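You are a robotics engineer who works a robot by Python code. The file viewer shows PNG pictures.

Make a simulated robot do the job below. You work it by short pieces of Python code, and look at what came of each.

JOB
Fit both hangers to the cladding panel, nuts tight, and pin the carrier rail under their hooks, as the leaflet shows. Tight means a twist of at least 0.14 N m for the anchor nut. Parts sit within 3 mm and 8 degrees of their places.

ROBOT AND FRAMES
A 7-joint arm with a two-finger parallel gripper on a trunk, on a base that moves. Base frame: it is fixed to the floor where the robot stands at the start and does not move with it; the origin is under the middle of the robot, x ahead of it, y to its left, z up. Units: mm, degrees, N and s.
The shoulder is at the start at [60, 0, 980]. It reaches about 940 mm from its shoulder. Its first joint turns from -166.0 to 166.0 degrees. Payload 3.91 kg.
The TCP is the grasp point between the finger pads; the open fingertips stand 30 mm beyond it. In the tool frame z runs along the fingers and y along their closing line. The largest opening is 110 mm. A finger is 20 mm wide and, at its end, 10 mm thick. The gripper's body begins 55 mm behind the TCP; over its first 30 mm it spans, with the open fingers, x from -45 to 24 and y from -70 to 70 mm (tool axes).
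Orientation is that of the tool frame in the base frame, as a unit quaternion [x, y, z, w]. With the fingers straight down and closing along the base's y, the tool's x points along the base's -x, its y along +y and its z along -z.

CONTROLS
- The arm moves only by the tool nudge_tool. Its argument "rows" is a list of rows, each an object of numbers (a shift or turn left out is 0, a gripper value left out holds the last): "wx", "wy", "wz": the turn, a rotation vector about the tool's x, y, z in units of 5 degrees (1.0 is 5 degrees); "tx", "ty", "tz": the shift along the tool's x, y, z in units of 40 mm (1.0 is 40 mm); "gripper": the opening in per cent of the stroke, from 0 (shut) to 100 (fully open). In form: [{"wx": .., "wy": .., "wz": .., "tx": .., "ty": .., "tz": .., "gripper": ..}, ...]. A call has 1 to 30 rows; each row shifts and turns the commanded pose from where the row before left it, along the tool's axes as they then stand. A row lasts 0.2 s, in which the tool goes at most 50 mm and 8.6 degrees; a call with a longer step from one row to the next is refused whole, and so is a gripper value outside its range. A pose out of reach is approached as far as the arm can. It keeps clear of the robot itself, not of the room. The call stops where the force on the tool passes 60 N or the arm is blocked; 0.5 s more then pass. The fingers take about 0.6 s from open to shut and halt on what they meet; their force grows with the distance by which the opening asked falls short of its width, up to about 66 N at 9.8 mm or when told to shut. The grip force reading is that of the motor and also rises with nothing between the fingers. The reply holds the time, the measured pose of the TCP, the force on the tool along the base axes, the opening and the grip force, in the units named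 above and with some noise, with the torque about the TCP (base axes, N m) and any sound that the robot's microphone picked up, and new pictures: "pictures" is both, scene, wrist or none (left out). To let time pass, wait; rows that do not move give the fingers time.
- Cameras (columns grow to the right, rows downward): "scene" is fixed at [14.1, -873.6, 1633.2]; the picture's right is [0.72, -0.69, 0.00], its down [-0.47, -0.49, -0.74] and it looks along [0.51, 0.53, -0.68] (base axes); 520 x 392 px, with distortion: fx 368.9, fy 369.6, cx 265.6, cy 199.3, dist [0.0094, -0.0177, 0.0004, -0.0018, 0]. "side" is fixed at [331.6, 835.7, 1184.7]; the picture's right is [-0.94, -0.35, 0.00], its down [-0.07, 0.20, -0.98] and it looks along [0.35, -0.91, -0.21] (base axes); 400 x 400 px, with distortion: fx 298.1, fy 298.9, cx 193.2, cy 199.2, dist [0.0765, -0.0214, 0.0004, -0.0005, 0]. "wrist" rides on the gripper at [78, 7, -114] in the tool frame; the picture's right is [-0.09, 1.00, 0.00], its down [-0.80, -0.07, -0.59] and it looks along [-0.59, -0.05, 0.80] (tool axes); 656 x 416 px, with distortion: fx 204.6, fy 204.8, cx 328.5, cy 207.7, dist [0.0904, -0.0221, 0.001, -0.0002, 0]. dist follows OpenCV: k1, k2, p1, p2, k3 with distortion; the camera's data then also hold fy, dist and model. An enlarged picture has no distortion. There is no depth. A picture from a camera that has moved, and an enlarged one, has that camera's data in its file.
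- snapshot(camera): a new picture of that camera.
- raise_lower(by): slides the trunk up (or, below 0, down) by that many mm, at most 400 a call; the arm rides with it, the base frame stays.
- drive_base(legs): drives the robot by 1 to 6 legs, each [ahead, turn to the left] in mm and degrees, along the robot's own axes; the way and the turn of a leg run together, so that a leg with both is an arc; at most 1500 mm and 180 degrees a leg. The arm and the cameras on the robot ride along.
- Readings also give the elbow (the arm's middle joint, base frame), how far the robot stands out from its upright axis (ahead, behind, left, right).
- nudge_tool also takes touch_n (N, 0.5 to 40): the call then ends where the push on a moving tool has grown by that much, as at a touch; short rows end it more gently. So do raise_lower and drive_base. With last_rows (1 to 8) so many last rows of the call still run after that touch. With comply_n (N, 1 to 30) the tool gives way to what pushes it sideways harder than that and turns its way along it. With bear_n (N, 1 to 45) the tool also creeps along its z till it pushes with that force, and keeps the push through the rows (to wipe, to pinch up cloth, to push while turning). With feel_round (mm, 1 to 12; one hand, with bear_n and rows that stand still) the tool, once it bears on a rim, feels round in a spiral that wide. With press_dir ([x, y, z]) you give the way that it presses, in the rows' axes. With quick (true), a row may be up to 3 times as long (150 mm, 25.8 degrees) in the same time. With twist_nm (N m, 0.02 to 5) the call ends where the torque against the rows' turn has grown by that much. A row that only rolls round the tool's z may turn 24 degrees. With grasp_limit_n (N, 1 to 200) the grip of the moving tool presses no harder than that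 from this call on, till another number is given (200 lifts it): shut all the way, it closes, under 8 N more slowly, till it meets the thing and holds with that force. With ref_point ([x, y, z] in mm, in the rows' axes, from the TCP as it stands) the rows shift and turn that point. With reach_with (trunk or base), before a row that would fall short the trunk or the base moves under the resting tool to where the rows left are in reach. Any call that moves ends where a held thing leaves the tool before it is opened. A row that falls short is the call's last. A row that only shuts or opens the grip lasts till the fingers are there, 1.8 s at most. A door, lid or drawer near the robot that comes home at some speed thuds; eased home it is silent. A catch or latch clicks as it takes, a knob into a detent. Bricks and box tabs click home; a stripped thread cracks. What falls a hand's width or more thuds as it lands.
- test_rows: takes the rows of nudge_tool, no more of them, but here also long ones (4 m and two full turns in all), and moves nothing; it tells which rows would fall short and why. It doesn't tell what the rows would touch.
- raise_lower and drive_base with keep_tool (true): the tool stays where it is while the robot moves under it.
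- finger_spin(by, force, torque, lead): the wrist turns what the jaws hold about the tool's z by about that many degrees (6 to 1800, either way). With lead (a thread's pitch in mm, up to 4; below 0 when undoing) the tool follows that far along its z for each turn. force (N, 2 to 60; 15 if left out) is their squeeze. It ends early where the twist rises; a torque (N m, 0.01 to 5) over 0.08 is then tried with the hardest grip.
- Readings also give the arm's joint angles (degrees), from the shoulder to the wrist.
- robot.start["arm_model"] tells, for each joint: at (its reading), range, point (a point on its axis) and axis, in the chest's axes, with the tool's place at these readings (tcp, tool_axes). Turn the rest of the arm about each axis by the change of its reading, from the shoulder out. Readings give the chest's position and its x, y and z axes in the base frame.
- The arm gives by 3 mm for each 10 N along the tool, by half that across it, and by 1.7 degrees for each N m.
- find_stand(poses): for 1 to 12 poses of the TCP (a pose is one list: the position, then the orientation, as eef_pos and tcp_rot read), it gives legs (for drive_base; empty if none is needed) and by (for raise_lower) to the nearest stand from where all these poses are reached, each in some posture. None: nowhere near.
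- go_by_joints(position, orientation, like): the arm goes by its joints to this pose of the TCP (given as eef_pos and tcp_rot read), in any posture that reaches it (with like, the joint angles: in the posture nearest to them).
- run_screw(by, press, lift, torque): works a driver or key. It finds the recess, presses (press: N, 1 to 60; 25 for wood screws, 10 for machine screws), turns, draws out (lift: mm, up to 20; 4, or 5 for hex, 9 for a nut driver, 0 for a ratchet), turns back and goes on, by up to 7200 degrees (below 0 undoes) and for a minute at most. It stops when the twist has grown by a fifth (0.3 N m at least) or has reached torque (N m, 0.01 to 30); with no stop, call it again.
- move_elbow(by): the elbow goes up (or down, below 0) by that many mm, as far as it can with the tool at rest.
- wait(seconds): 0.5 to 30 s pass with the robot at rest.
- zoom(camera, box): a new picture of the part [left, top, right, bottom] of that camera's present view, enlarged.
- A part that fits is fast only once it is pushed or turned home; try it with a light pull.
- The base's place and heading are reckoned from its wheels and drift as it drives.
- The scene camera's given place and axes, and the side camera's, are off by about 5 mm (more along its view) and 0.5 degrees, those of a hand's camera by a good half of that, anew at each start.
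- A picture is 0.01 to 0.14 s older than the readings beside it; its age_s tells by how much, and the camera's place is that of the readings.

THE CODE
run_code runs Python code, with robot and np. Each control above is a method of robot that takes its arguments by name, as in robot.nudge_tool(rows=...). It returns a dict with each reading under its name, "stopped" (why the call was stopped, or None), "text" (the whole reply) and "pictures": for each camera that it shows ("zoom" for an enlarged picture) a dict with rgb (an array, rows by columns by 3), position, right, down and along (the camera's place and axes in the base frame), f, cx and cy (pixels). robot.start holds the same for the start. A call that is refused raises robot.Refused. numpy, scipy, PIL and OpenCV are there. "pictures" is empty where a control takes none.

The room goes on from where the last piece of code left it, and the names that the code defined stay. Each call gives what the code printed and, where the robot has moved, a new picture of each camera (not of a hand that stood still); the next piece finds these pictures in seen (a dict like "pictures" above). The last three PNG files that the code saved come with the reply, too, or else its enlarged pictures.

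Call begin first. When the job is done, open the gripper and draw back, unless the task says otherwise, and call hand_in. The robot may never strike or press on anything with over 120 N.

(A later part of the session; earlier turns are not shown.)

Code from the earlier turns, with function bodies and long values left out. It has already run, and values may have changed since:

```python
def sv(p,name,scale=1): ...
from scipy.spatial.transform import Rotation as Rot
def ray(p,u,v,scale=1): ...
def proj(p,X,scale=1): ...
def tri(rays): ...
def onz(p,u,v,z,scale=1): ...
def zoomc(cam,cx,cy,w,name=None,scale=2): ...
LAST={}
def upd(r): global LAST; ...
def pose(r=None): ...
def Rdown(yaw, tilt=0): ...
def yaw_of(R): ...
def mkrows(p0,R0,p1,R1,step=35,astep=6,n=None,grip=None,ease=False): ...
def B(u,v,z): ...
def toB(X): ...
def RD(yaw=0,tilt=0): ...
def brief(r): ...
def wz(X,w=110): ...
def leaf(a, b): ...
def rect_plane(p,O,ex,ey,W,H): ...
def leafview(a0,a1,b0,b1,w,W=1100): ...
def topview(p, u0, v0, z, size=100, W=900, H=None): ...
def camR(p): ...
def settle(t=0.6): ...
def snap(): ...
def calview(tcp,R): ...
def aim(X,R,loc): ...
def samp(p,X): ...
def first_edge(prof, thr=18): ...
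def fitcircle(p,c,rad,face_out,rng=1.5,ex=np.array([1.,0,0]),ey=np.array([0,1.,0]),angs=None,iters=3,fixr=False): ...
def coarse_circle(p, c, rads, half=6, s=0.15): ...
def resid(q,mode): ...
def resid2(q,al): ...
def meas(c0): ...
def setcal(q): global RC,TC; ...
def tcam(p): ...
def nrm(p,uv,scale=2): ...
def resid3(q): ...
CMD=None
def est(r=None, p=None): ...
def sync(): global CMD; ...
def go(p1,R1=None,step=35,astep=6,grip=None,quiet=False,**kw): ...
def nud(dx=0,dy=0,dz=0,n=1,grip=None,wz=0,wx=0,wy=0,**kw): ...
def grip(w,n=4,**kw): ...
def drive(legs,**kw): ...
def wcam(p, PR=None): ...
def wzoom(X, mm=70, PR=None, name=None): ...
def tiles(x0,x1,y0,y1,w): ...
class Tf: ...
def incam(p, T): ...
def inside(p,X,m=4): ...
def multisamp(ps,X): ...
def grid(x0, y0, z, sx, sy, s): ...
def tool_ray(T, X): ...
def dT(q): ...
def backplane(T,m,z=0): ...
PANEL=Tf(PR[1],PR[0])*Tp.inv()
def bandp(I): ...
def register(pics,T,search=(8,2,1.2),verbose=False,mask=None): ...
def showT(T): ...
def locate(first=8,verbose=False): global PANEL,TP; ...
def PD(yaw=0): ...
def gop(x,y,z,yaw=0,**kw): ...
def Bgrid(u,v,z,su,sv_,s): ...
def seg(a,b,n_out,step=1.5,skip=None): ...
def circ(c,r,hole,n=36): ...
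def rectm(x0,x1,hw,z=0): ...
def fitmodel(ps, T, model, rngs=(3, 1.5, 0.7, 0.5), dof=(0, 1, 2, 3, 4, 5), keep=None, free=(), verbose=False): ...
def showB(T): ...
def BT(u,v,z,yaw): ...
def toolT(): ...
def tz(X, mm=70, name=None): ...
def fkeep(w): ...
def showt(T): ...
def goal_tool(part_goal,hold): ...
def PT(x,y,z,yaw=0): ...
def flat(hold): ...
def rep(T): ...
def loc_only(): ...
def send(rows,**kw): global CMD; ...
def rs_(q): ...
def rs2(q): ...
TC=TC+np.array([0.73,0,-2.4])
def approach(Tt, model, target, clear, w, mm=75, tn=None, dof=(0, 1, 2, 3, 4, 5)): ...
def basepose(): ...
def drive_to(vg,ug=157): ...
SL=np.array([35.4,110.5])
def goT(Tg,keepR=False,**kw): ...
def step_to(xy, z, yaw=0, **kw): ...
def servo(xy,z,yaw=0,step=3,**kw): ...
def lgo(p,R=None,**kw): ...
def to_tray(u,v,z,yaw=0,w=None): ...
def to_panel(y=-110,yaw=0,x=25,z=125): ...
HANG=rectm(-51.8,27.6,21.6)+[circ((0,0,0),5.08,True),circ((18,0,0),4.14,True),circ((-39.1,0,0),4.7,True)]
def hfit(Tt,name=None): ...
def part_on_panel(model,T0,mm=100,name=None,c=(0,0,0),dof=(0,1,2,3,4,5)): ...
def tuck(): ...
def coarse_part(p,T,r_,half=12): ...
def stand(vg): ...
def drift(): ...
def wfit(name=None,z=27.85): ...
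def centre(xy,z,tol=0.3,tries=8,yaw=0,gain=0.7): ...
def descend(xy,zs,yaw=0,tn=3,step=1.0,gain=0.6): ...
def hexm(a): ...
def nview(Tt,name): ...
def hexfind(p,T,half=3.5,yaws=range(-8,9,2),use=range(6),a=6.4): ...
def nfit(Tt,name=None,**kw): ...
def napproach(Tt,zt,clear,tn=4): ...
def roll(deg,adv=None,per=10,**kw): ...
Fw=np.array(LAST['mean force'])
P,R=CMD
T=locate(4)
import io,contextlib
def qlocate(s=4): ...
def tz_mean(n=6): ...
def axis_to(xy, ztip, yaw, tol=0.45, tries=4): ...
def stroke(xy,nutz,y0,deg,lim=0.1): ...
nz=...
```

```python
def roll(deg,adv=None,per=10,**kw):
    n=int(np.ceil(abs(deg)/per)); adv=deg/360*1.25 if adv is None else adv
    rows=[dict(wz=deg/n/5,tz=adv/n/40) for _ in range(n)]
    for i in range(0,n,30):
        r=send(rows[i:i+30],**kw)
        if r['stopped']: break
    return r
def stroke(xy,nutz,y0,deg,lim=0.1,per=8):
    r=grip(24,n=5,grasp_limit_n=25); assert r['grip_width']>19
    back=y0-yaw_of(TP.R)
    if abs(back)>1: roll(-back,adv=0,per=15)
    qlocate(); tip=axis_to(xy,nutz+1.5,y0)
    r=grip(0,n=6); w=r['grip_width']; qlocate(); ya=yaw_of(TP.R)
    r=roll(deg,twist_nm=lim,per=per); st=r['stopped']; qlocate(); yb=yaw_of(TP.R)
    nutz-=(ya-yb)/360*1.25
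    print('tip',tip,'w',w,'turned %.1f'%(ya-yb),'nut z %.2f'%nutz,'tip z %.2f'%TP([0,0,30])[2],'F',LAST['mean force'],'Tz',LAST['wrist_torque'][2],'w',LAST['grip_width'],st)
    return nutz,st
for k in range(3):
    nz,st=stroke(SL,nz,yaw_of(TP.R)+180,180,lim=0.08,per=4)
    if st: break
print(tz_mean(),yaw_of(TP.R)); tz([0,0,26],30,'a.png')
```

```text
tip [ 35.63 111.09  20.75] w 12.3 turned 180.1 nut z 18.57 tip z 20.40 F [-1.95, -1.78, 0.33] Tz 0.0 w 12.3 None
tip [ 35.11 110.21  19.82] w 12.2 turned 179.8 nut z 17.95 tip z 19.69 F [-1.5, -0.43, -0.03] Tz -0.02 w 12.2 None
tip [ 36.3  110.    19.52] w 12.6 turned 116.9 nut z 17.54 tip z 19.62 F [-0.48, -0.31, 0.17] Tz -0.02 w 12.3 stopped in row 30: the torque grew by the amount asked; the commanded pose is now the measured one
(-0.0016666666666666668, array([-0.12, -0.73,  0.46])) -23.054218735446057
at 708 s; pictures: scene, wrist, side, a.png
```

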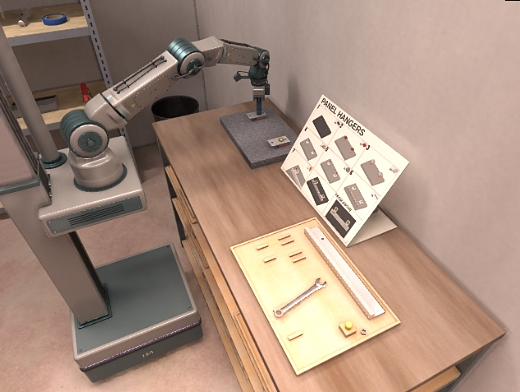

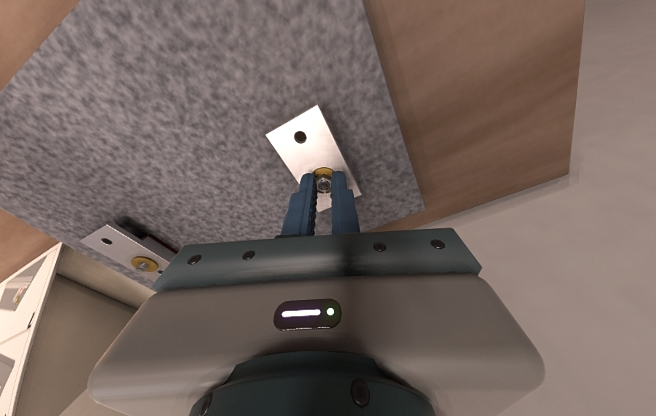

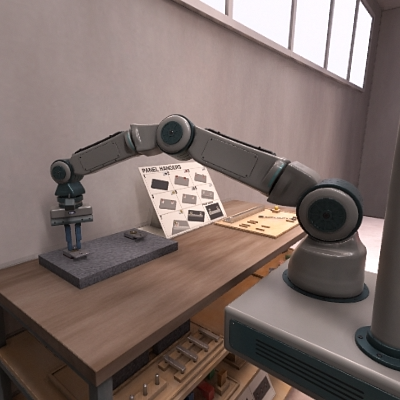

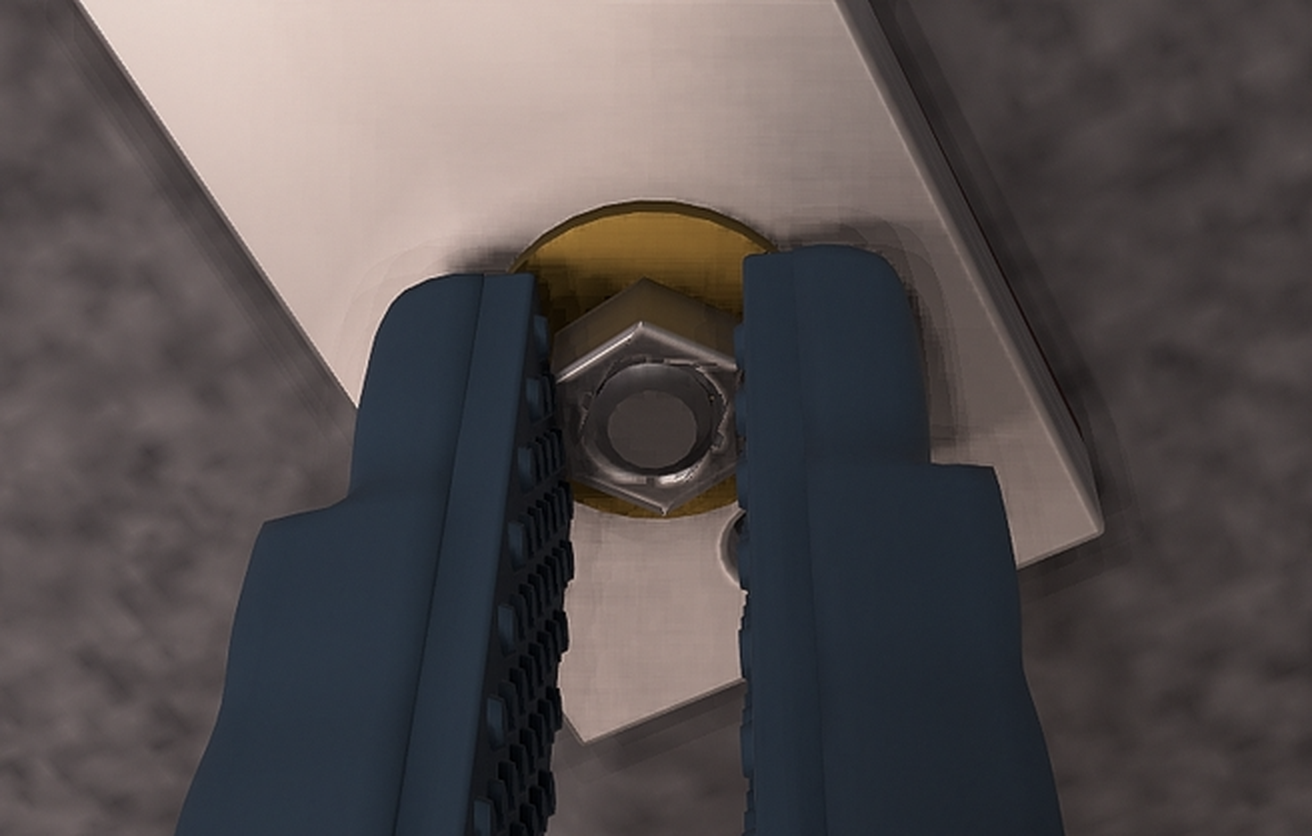

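```python
r=grip(0,n=4,grasp_limit_n=60); brief(r); qlocate()
base,_=tz_mean(8); print('base',base)
def tighten(goal=0.23,maxdeg=60,step=1.5):
    done=0
    while done<maxdeg:
        r=roll(step,per=0.5); done+=step
        t,F=tz_mean(5); qlocate()
        print('cmd %.1f yaw %.2f torque %.3f'%(done,yaw_of(TP.R),t),F,LAST['grip_width'],r['stopped'],[l for l in r['text'].split('\n') if 'sound' in l or 'heard' in l])
        if t>goal-0.02:
            t2,_=tz_mean(10); print('   again %.3f'%t2)
            if t2>goal-0.02: return t2
    return t
tighten(maxdeg=21)
```

```text
t 709.2 uvz [859.28 463.32 879.5 ] yaw -24.3 z [-0.002, -0.004, -1.0] F [-0.19 -0.29  0.43] T [ 0.02  0.05 -0.01] w 12.0 gf 64.7 | stop: None
base 0.01875
cmd 1.5 yaw -24.28 torque 0.006 [ 1.79 -2.27  0.17] 12.0 None []
cmd 3.0 yaw -25.84 torque 0.010 [-1.09 -0.15 -0.22] 12.0 None []
cmd 4.5 yaw -27.21 torque 0.028 [-1.15  0.1   0.03] 12.0 None []
cmd 6.0 yaw -28.56 torque 0.020 [1.67 1.82 0.13] 12.0 None []
cmd 7.5 yaw -30.12 torque 0.012 [-1.1   0.2   0.04] 12.0 None []
cmd 9.0 yaw -31.82 torque -0.016 [-1.08 -0.06  0.15] 12.0 None []
cmd 10.5 yaw -33.02 torque 0.000 [-1.05 -0.25 -0.18] 12.0 None []
cmd 12.0 yaw -34.60 torque 0.030 [-1.27 -0.67  0.08] 12.0 None []
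cmd 13.5 yaw -36.13 torque 0.022 [-1.44 -0.41 -0.17] 12.0 None []
cmd 15.0 yaw -37.77 torque 0.006 [-1.16 -0.31 -0.54] 12.0 None []
cmd 16.5 yaw -39.25 torque 0.034 [1.62 1.77 0.09] 12.0 None []
cmd 18.0 yaw -40.80 torque 0.008 [1.74 1.94 0.06] 12.0 None []
cmd 19.5 yaw -42.36 torque 0.008 [-1.26 -0.38 -0.14] 12.0 None []
cmd 21.0 yaw -43.66 torque 0.002 [-1.01 -0.66  0.05] 12.0 None []
at 768 s; pictures: scene, wrist, side, 2003_zoom.png, 2004_zoom.png, 2005_zoom.png
```

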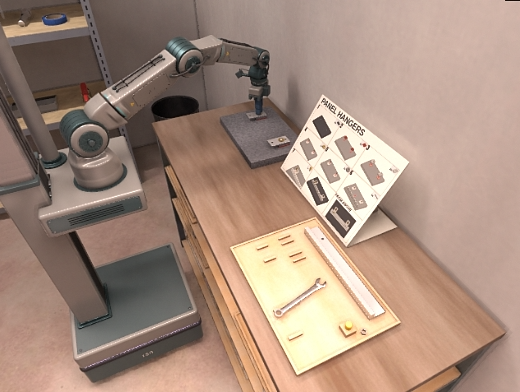

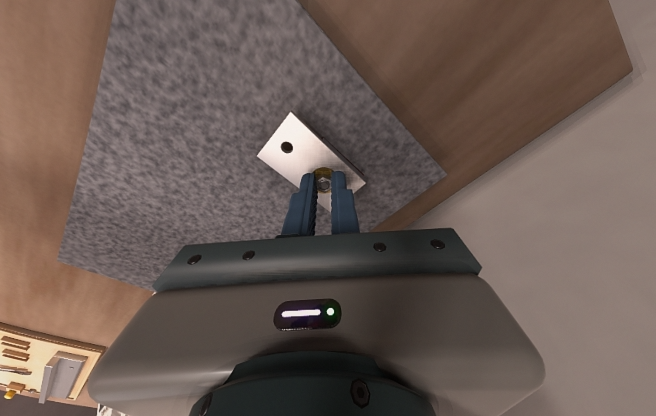

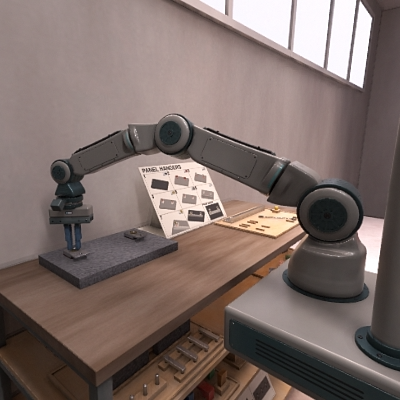

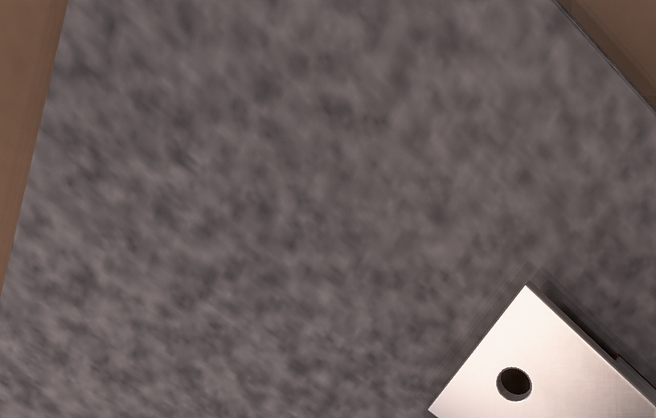

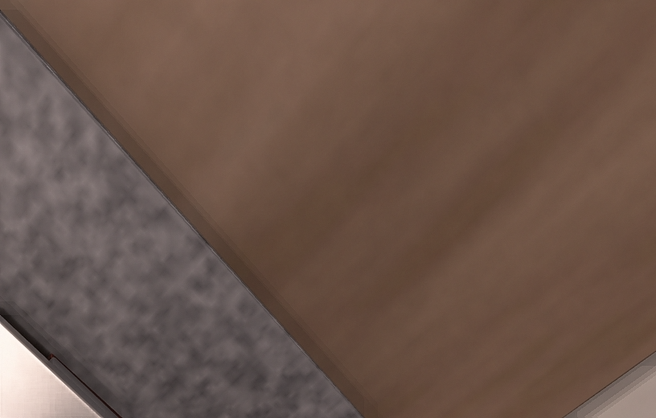

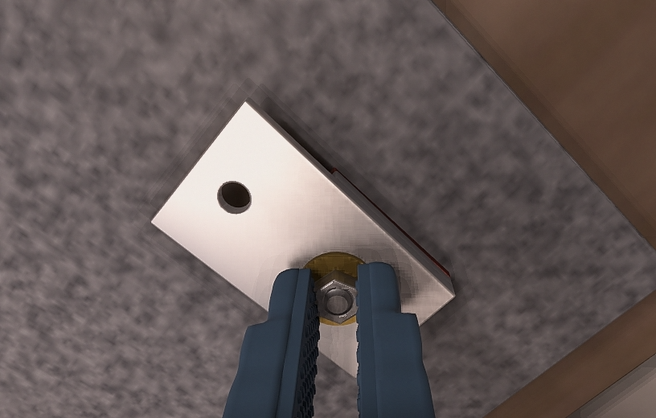

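```python
def nutheight(xy,name=None):
    z0=24.5; Tt=TP.inv()*PT(xy[0],xy[1],z0,yaw_of(TP.R)); p=tz(Tt.t,30)
    T=hexfind(p,Tt,half=2.5,yaws=[-4,-2,0,2,4],use=(0,2,3,5)); 
    if name: nview(T,name)
    o=TP(TC); d=TP(T.t)-o; s=np.dot(np.array(xy)-o[:2],d[:2])/np.dot(d[:2],d[:2]); X=o+s*d
    print('nut top edge',X,'-> underside about %.2f'%(X[2]-6.45),'yaw in hand %.1f'%(Tt.inv()*T).R.as_euler('ZYX',degrees=True)[0]); return X[2]-6.45
nutheight(SL,'a.png'); print(TP([0,0,30]))
def creep(total,step=7,thr=0.055):
    done=0
    while done<total:
        r=roll(step,per=2,twist_nm=0.15); done+=step; t,F=tz_mean(4)
        print('%.0f: %.3f'%(done,t),'*' if r['stopped'] else '',end=' | ')
        if t>thr or r['stopped']: qlocate(); return True
    qlocate(); return False
hit=creep(42); print(hit,yaw_of(TP.R)); nutheight(SL)
```

```text
nut top edge [ 35.39 110.49  24.33] -> underside about 17.88 yaw in hand 0.0
[ 35.61 110.56  19.76]
7: 0.035  | 14: 0.048  | 21: 0.053  | 28: 0.043  | 35: 0.043  | 42: -0.003 * | True -85.30233314601746
nut top edge [ 35.46 110.5   24.57] -> underside about 18.12 yaw in hand 0.0
at 792 s; pictures: scene, wrist, side, a.png
```

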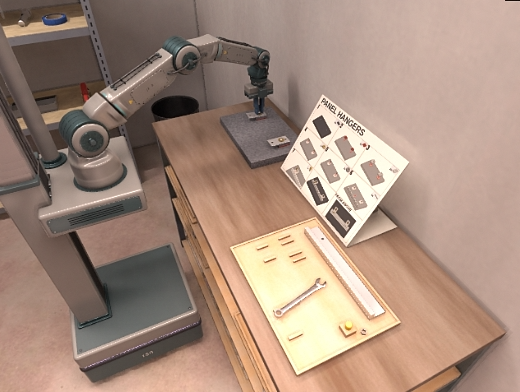

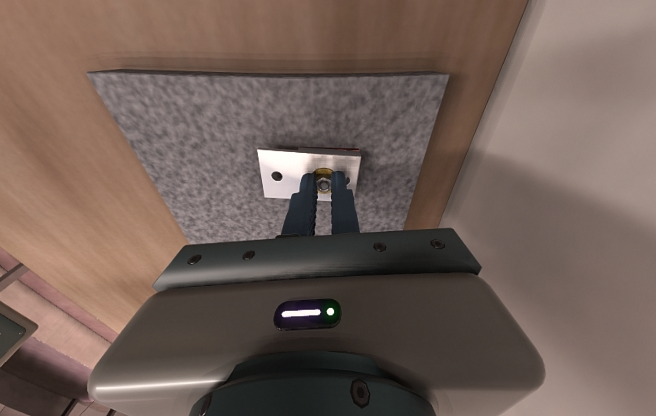

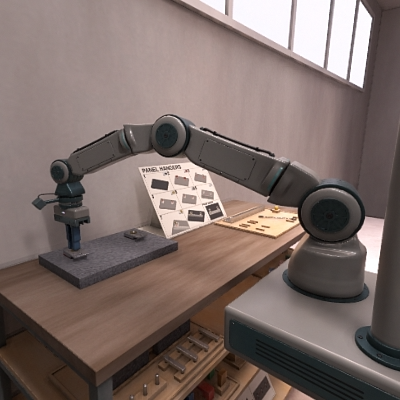

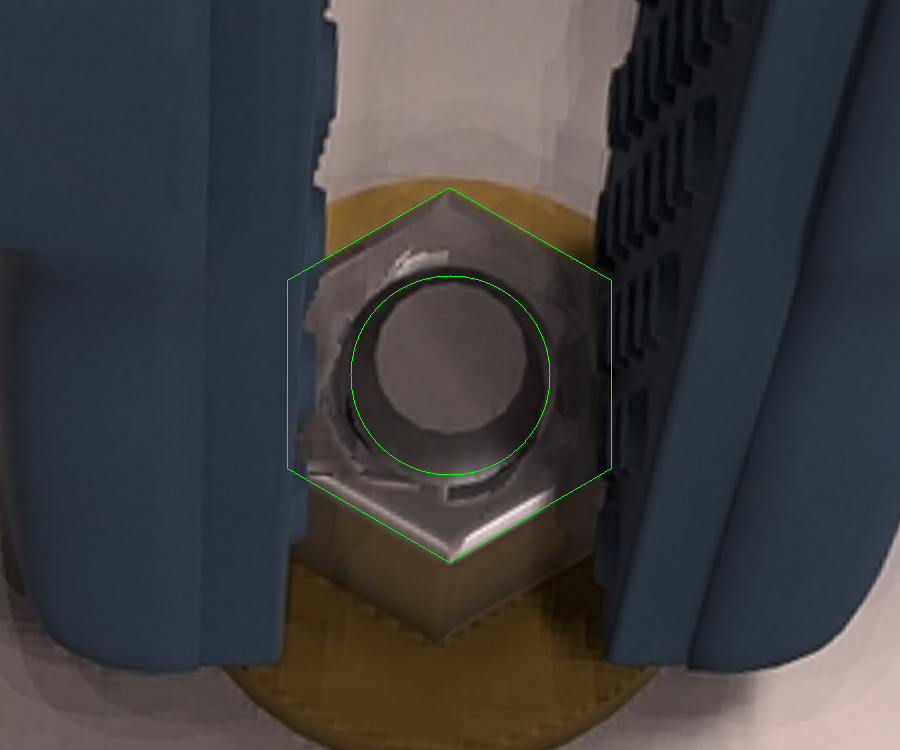

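```python
def regrip(xy,y0,ztip=19.6):
    r=grip(24,n=5,grasp_limit_n=25); assert r['grip_width']>19
    roll(-(y0-yaw_of(TP.R)),adv=0,per=15); qlocate(); tip=axis_to(xy,ztip,y0)
    r=grip(0,n=6); r=grip(0,n=3,grasp_limit_n=60); qlocate(); print('regrip',tip,r['grip_width'],r['finger_force'],'yaw %.1f'%yaw_of(TP.R),LAST['mean force'])
regrip(SL,yaw_of(TP.R)+120)
print('base',tz_mean(8))
tighten(goal=0.23,maxdeg=15,step=1.5)
```

```text
regrip [ 35.12 110.43  19.58] 11.9 62.1 yaw 34.8 [-0.14, -0.16, 0.2]
base (0.01, array([-0.17, -0.43,  0.42]))
cmd 1.5 yaw 33.80 torque 0.042 [-2.69  0.65  0.2 ] 11.9 None []
cmd 3.0 yaw 31.80 torque 0.058 [-0.58  0.55  0.44] 11.9 None []
cmd 4.5 yaw 30.50 torque 0.056 [-0.28 -0.32  0.32] 11.9 None []
cmd 6.0 yaw 29.09 torque 0.020 [-0.78  0.04 -0.82] 11.9 None []
cmd 7.5 yaw 27.57 torque 0.026 [-0.9  -0.32  0.16] 11.9 None []
cmd 9.0 yaw 25.81 torque 0.056 [-0.79 -0.49 -0.06] 11.9 None []
cmd 10.5 yaw 24.53 torque 0.040 [-0.97 -0.62 -0.6 ] 11.9 None []
cmd 12.0 yaw 23.19 torque 0.066 [-0.77  0.08 -0.21] 11.9 None []
cmd 13.5 yaw 21.72 torque 0.054 [-1.1  -0.52 -0.53] 11.9 None []
cmd 15.0 yaw 20.22 torque 0.060 [-1.17 -0.54 -0.31] 11.9 None []
at 845 s; pictures: scene, wrist, side, 2194_zoom.png, 2195_zoom.png, 2196_zoom.png
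```

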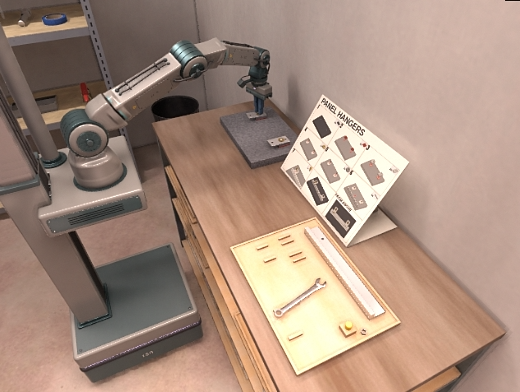

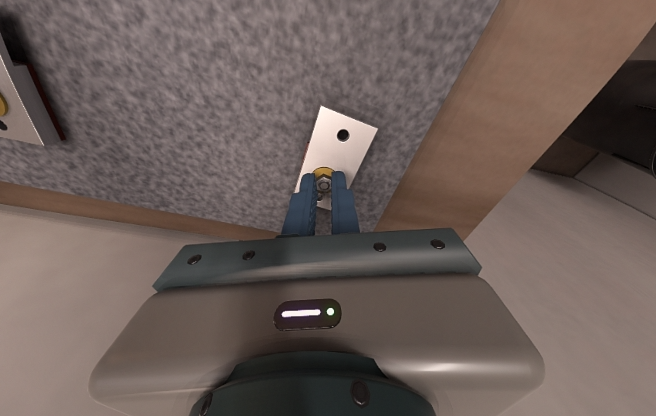

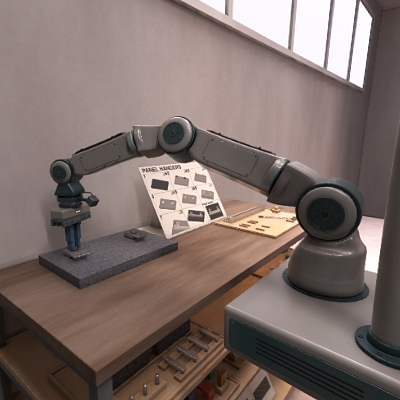

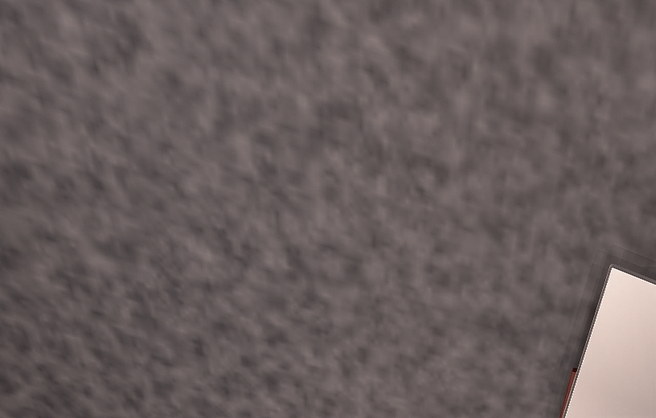

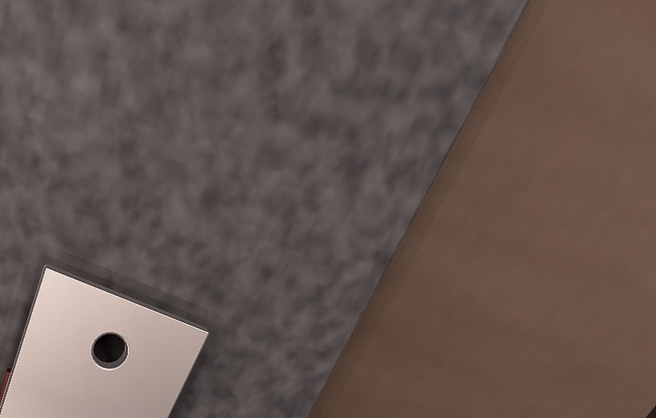

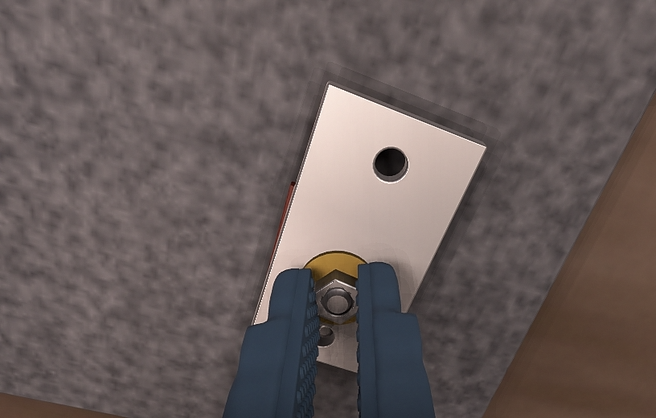

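```python
HL=part_on_panel(HANG,PT(35.3,111.2,15.9),c=(-12,0,0),name='a.png',dof=(2,3,4))
def tighten(goal=0.23,maxdeg=60,step=1.5):
    done=0
    while done<maxdeg:
        r=roll(step,per=1.0); done+=step; t0=r['wrist_torque'][2]
        t,F=tz_mean(5); qlocate()
        print('cmd %.1f yaw %.2f first %.2f held %.3f'%(done,yaw_of(TP.R),t0,t),F,LAST['grip_width'],r['stopped'],[l for l in r['text'].split('\n') if 'sound' in l or 'heard' in l])
        if t>goal-0.02:
            t2,_=tz_mean(10); print('   again %.3f'%t2)
            if t2>goal-0.02: return t2
    return t
tighten(goal=0.2,maxdeg=60,step=5)
HL=part_on_panel(HANG,PT(35.3,111.2,15.9),c=(-12,0,0),name='b.png',dof=(2,3,4)); nutheight(SL)
```

```text
on panel [ 35.06 111.36  15.9 ] [-4.92  0.    0.  ] 152 0.085
cmd 5.0 yaw 15.20 first 0.20 held 0.064 [-1.28 -0.62  0.21] 11.9 None []
cmd 10.0 yaw 9.88 first 0.27 held 0.082 [-1.33 -0.23 -0.45] 11.9 None []
cmd 15.0 yaw 5.13 first 0.18 held 0.076 [-1.13 -0.57  0.11] 11.9 None []
cmd 20.0 yaw -0.13 first 0.22 held 0.078 [-1.02  0.03 -0.1 ] 11.9 None []
cmd 25.0 yaw -4.83 first 0.19 held 0.096 [-0.96 -0.8  -0.14] 11.9 None []
cmd 30.0 yaw -10.02 first 0.28 held 0.088 [-1.28  0.58 -0.02] 11.9 None []
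cmd 35.0 yaw -15.02 first 0.30 held 0.050 [-0.41  0.32 -0.09] 11.9 None []
cmd 40.0 yaw -20.01 first 0.32 held 0.090 [-1.28 -0.04 -0.01] 11.9 None []
cmd 45.0 yaw -24.87 first 0.28 held 0.078 [-1.21 -0.77  0.08] 11.9 None []
cmd 50.0 yaw -29.74 first 0.30 held 0.106 [-1.28 -0.09 -0.1 ] 11.9 None []
cmd 55.0 yaw -34.81 first 0.40 held 0.120 [-1.16 -0.01  0.01] 11.9 None []
cmd 60.0 yaw -39.84 first 0.29 held 0.126 [ 3.24  0.1  -0.36] 11.9 None []
on panel [ 35.07 111.43  15.9 ] [-5.26  0.    0.  ] 153 0.078
nut top edge [ 35.38 110.48  24.16] -> underside about 17.71 yaw in hand 0.0
at 897 s; pictures: scene, wrist, side, a.png, b.png
```

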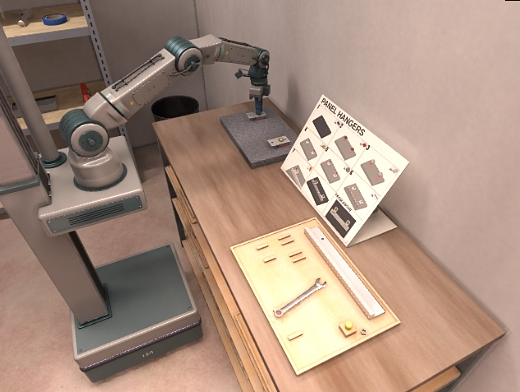

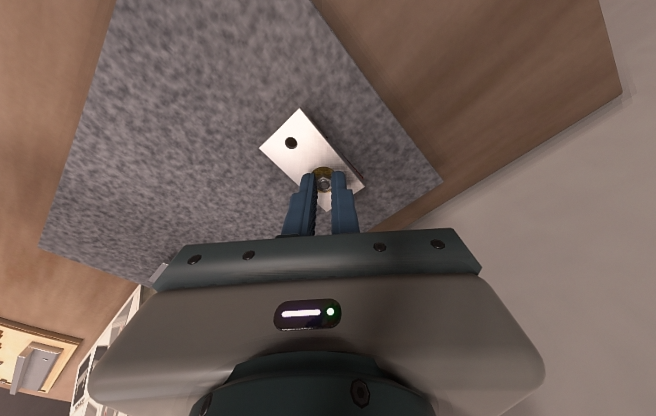

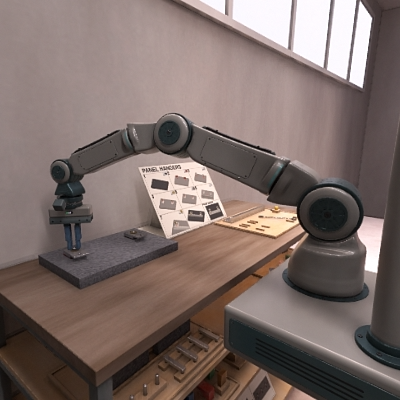

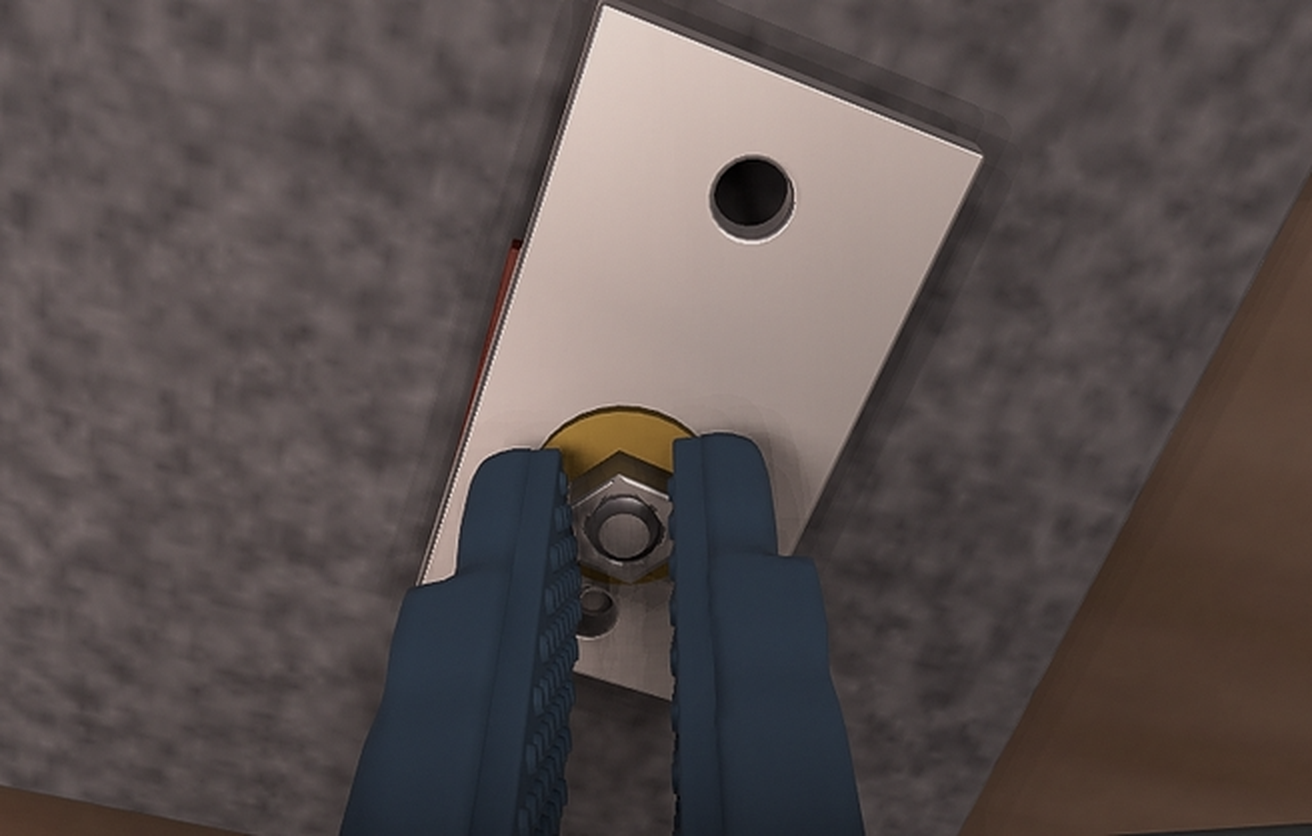

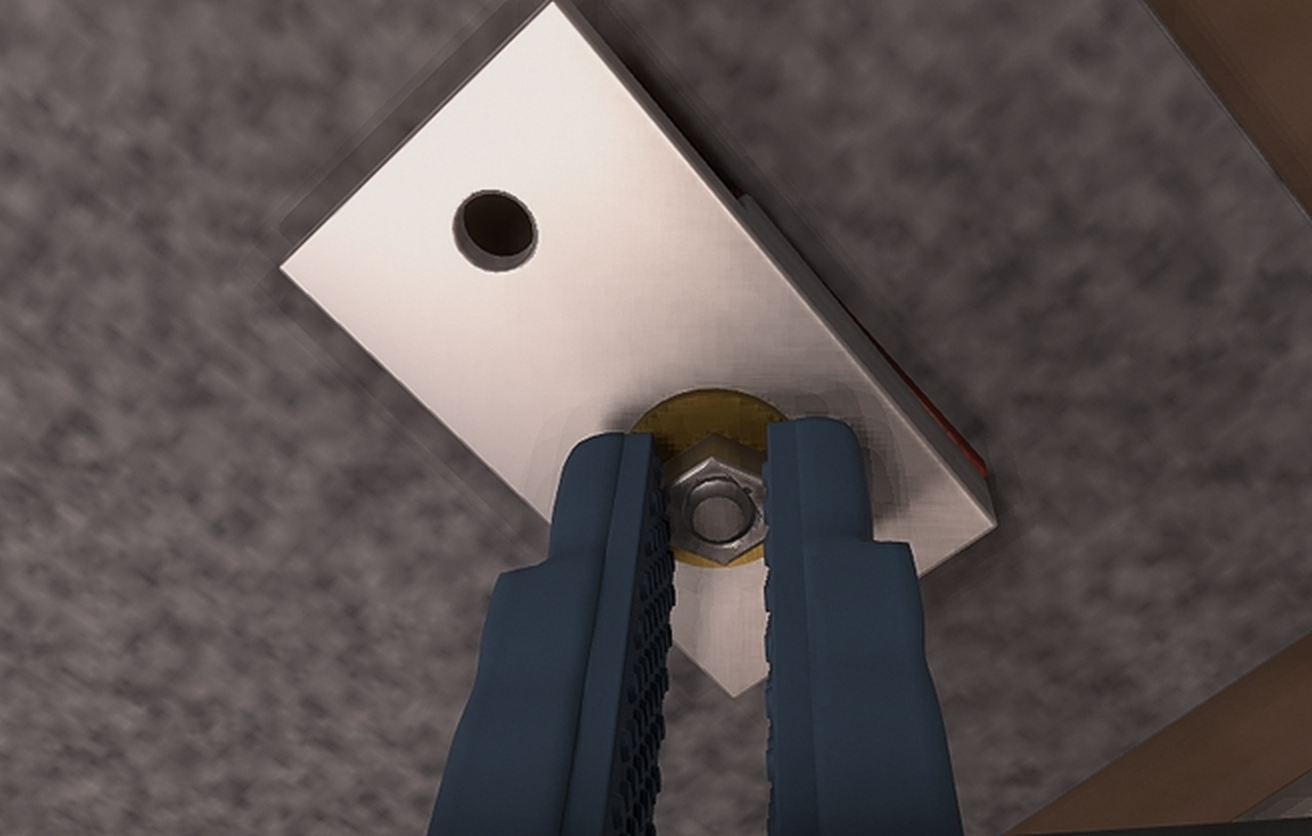

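```python
def tighten(goal=0.18,maxdeg=60,step=10):
    done=0
    while done<maxdeg:
        r=roll(step,per=2.0,twist_nm=0.9); done+=step; t0=r['wrist_torque'][2]
        v=[settle(0.5)['wrist_torque'][2] for _ in range(6)]; t=np.mean(v[1:]); qlocate()
        print('cmd %.1f yaw %.2f first %.2f held %.3f'%(done,yaw_of(TP.R),t0,t),v,LAST['grip_width'],r['stopped'],[l for l in r['text'].split('\n') if 'sound' in l or 'heard' in l])
        if t>goal or r['stopped']: return t
    return t
tighten(0.18,50,10)
HL=part_on_panel(HANG,HL,c=(-12,0,0),name='b.png',dof=(2,3,4)); nutheight(SL,'a.png')
```

```text
cmd 10.0 yaw -49.83 first 0.40 held 0.130 [0.2, 0.16, 0.14, 0.13, 0.1, 0.12] 11.9 None []
cmd 20.0 yaw -59.87 first 0.43 held 0.114 [0.24, 0.1, 0.11, 0.11, 0.15, 0.1] 11.9 None []
cmd 30.0 yaw -69.73 first 0.49 held 0.148 [0.18, 0.14, 0.19, 0.11, 0.15, 0.15] 11.9 None []
cmd 40.0 yaw -79.40 first 0.56 held 0.354 [0.47, 0.41, 0.35, 0.35, 0.34, 0.32] 12.1 None []
on panel [ 35.17 111.47  15.9 ] [-5.05  0.    0.  ] 162 0.077
nut top edge [ 32.94 110.45  23.19] -> underside about 16.74 yaw in hand 4.0
at 917 s; pictures: scene, wrist, side, b.png, a.png
```

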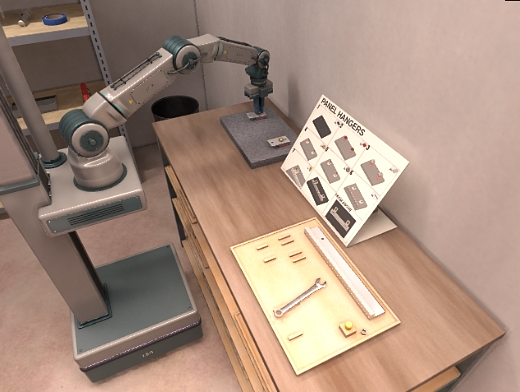

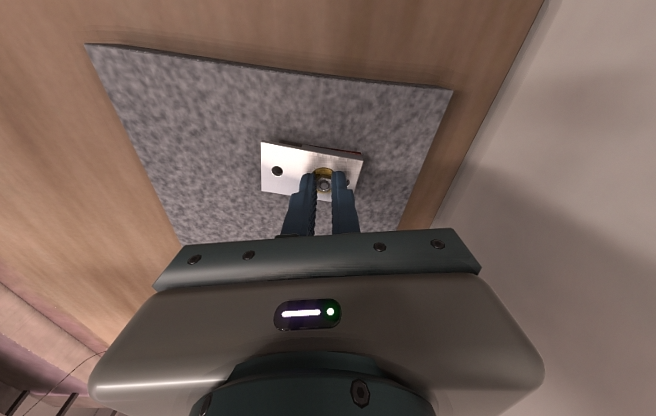

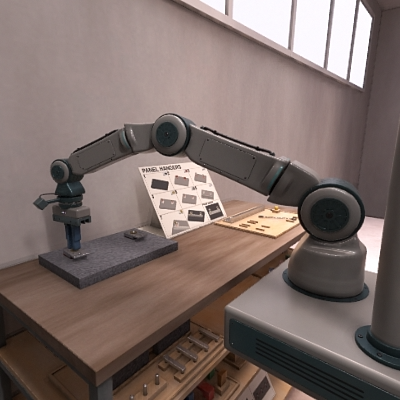

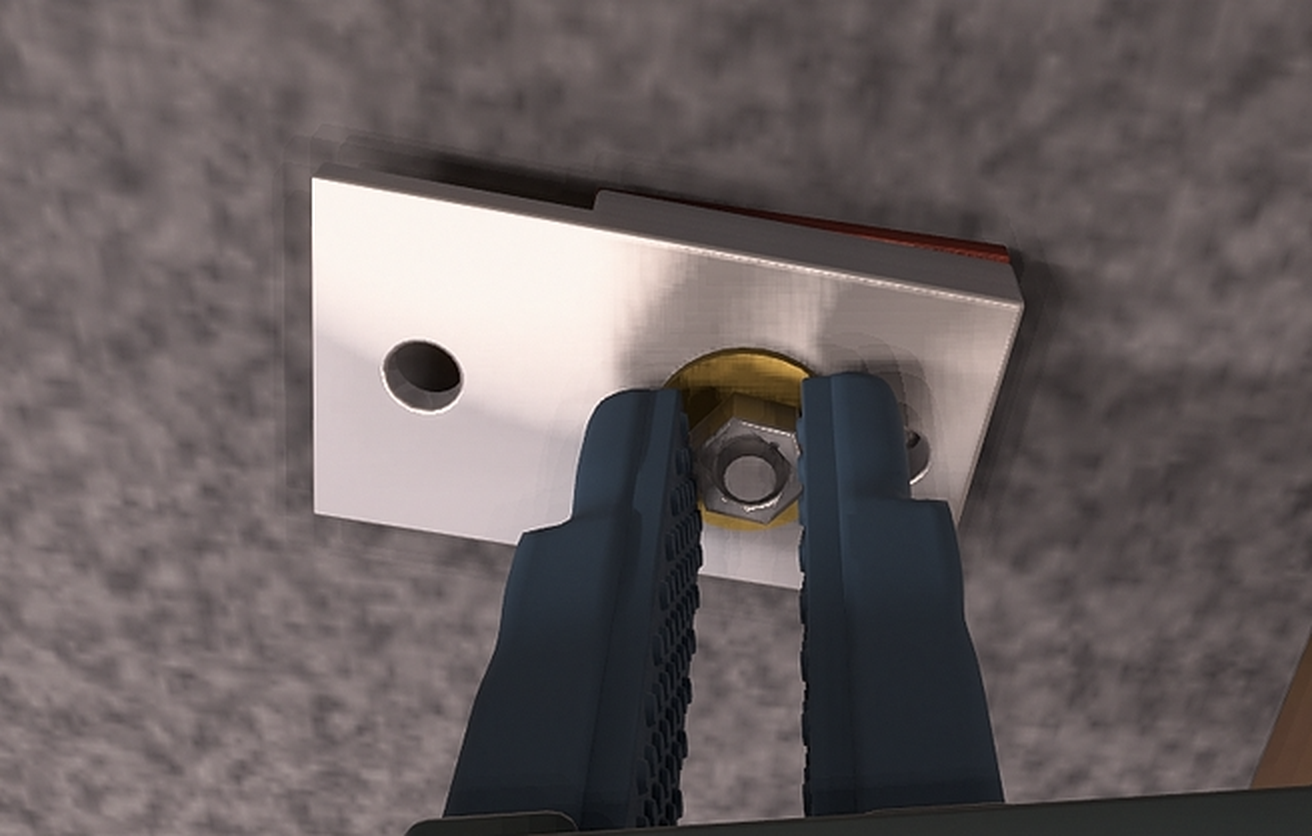

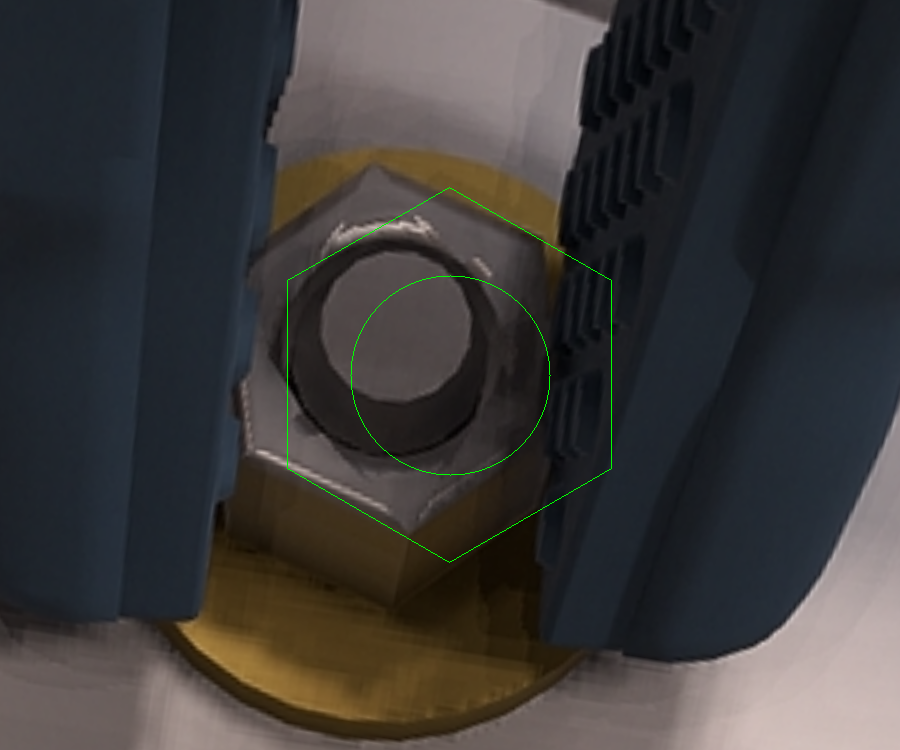

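```python
r=grip(26,n=5,grasp_limit_n=25); brief(r); qlocate()
r=nud(dz=-25,n=3); qlocate()
gop(25,111,85,0,quiet=True,astep=8,grip=56/1.1); locate()
HL=part_on_panel(HANG,HL,c=(-12,0,0),name='a.png',dof=(2,3,4,5))
def nutyaw(xy):
    Tt=TP.inv()*PT(xy[0],xy[1],24.2,0); p=tz(Tt.t,30); T=hexfind(p,Tt,half=1.0,yaws=range(-30,30,2)); T=hexfind(p,T,half=0.5,yaws=np.arange(-2,2.1,0.5)); Q=TP*T
    print('nut',Q.t,'yaw %.1f'%Q.R.as_euler('ZYX',degrees=True)[0]); return T
nview(nutyaw(SL),'b.png')
```

```text
t 918.0 uvz [860.07 464.11 881.2 ] yaw -81.2 z [-0.004, -0.007, -1.0] F [-0.03 -0.1  -0.32] T [0.02 0.01 0.02] w 26.2 gf 0.1 | stop: None
tool in panel: pos [ 24.29 111.56  85.34] yaw -0.36 z-axis [ 2.26 -4.31] mrad n 351 e 0.012 | corr [-0.71  0.56  0.34]
on panel [ 35.08 111.4   15.61] [-5.  0.  0.] 256 0.095
nut [ 35.15 110.8   24.2 ] yaw -9.5
at 924 s; pictures: scene, wrist, side, a.png, b.png
```

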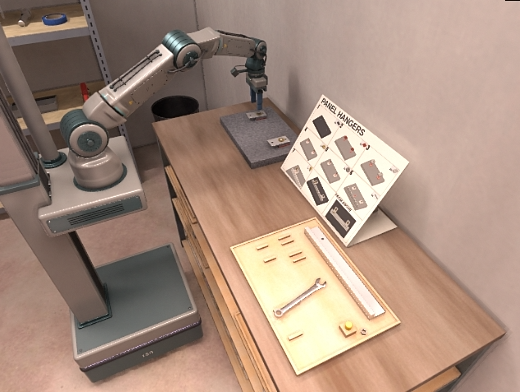

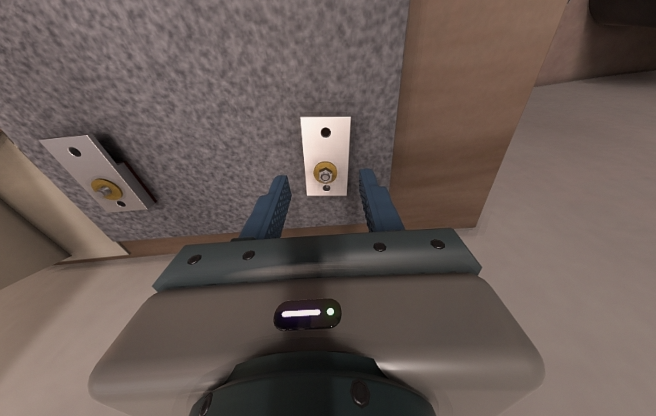

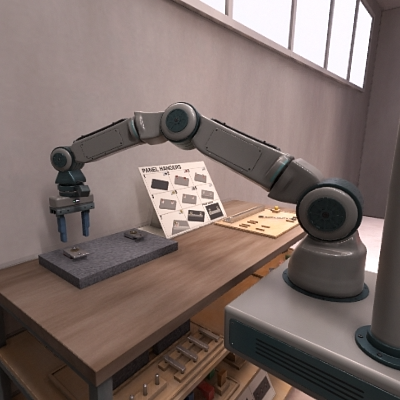

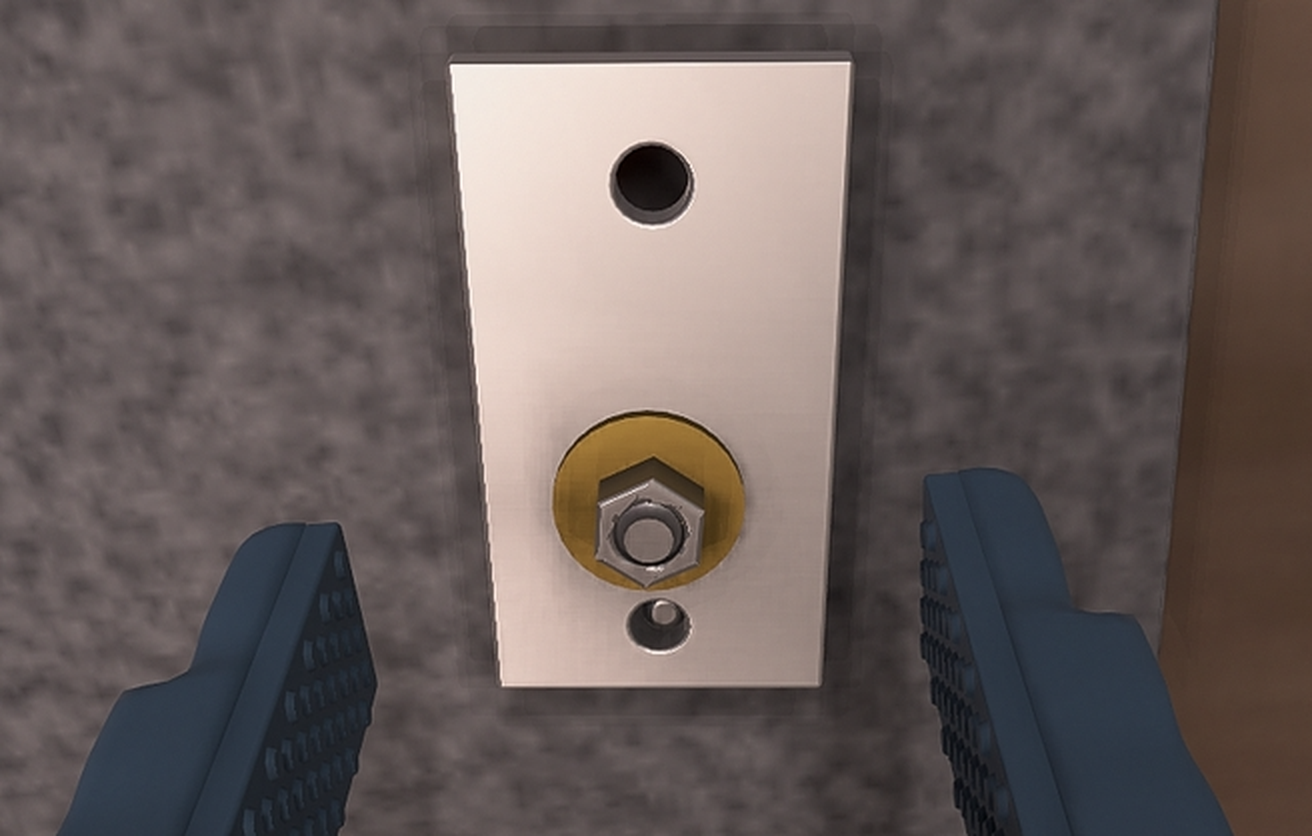

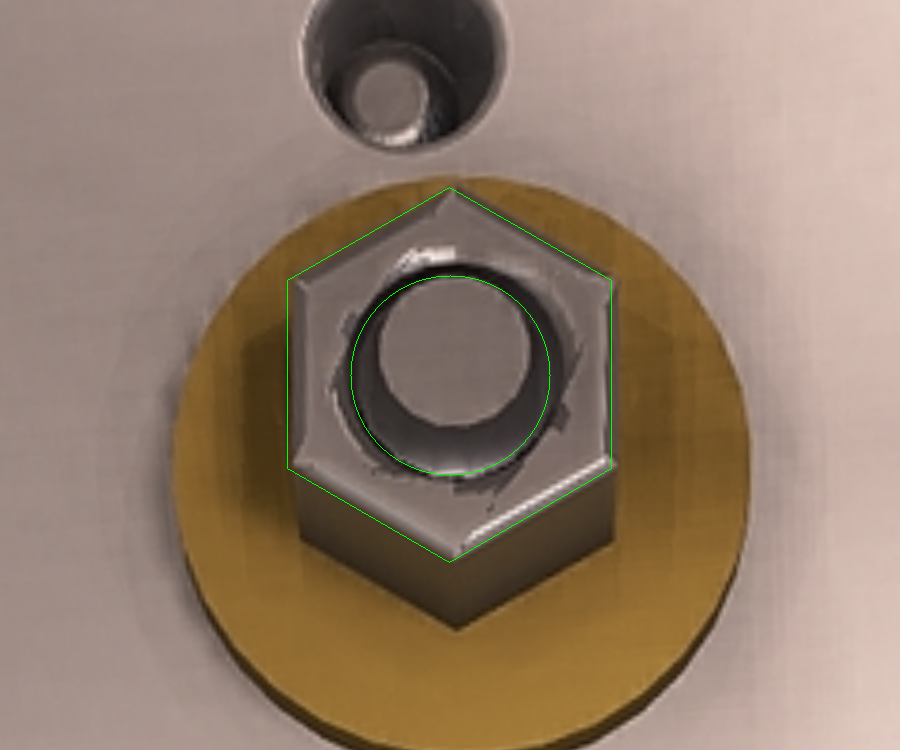

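```python
HL=Tf(HL.R,[HL.t[0],HL.t[1],15.9])
g=HL([-36,0,0]); gop(g[0],g[1],55,-5,quiet=True,step=12); qlocate()
gop(g[0],g[1],39.5,-5,quiet=True,step=4,touch_n=4); qlocate(); print(showT(TP))
r=grip(0,n=6,grasp_limit_n=30); r=settle(); brief(r)
def hang(H,name=None):
    qlocate(); Tt=TP.inv()*H; p=tz(Tt([-15,0,0]),100,name); Tt,i=fitmodel(p,Tt,HANG,keep=fkeep(44),dof=(2,3,4),rngs=(2,1,0.7,0.5)); Q=TP*Tt
    Q=PT(Q.t[0],Q.t[1],15.9,Q.R.as_euler('ZYX',degrees=True)[0])
    print('hanger',Q.t[:2],'yaw %.2f'%Q.R.as_euler('ZYX',degrees=True)[0],'pin hole',Q([-39.1,0,0])[:2],'e %.2f'%i['med'],'| tool',TP.t,'%.2f'%yaw_of(TP.R),'F',PANEL.R.inv().apply(LAST['mean force']),'Tz',LAST['wrist_torque'][2]); return Q
HL=hang(HL)
for k in range(3):
    r=nud(dy=-0.9,wz=-0.4,n=3); settle(1.0); HL=hang(HL,'a.png')
```

```text
pos [ -0.58 114.67  38.69] yaw -4.87 z-axis [-1.41  2.56] mrad
t 930.2 uvz [822.48 467.83 868.8 ] yaw -6.2 z [-0.004, 0.004, -1.0] F [-1.58 -1.   -2.16] T [-0.   -0.05 -0.03] w 43.7 gf 26.2 | stop: None
hanger [ 34.55 111.69] yaw -4.78 pin hole [ -4.42 114.95] e 0.15 | tool [ -0.32 114.64  37.65] -4.88 F [-1.13 -1.23 -2.82] Tz -0.03
hanger [ 34.52 111.64] yaw -4.51 pin hole [ -4.46 114.71] e 0.15 | tool [ -0.4  114.24  37.65] -4.46 F [ 2.11  3.6  -1.74] Tz 0.12
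hanger [ 34.51 111.42] yaw -4.00 pin hole [ -4.5  114.15] e 0.14 | tool [ -0.4  113.87  37.67] -4.05 F [-0.92  3.4  -1.21] Tz 0.14
hanger [ 34.49 111.4 ] yaw -3.66 pin hole [ -4.53 113.89] e 0.14 | tool [ -0.45 113.53  37.65] -3.67 F [ 1.85  3.57 -2.18] Tz 0.11
at 938 s; pictures: scene, wrist, side, a.png
```

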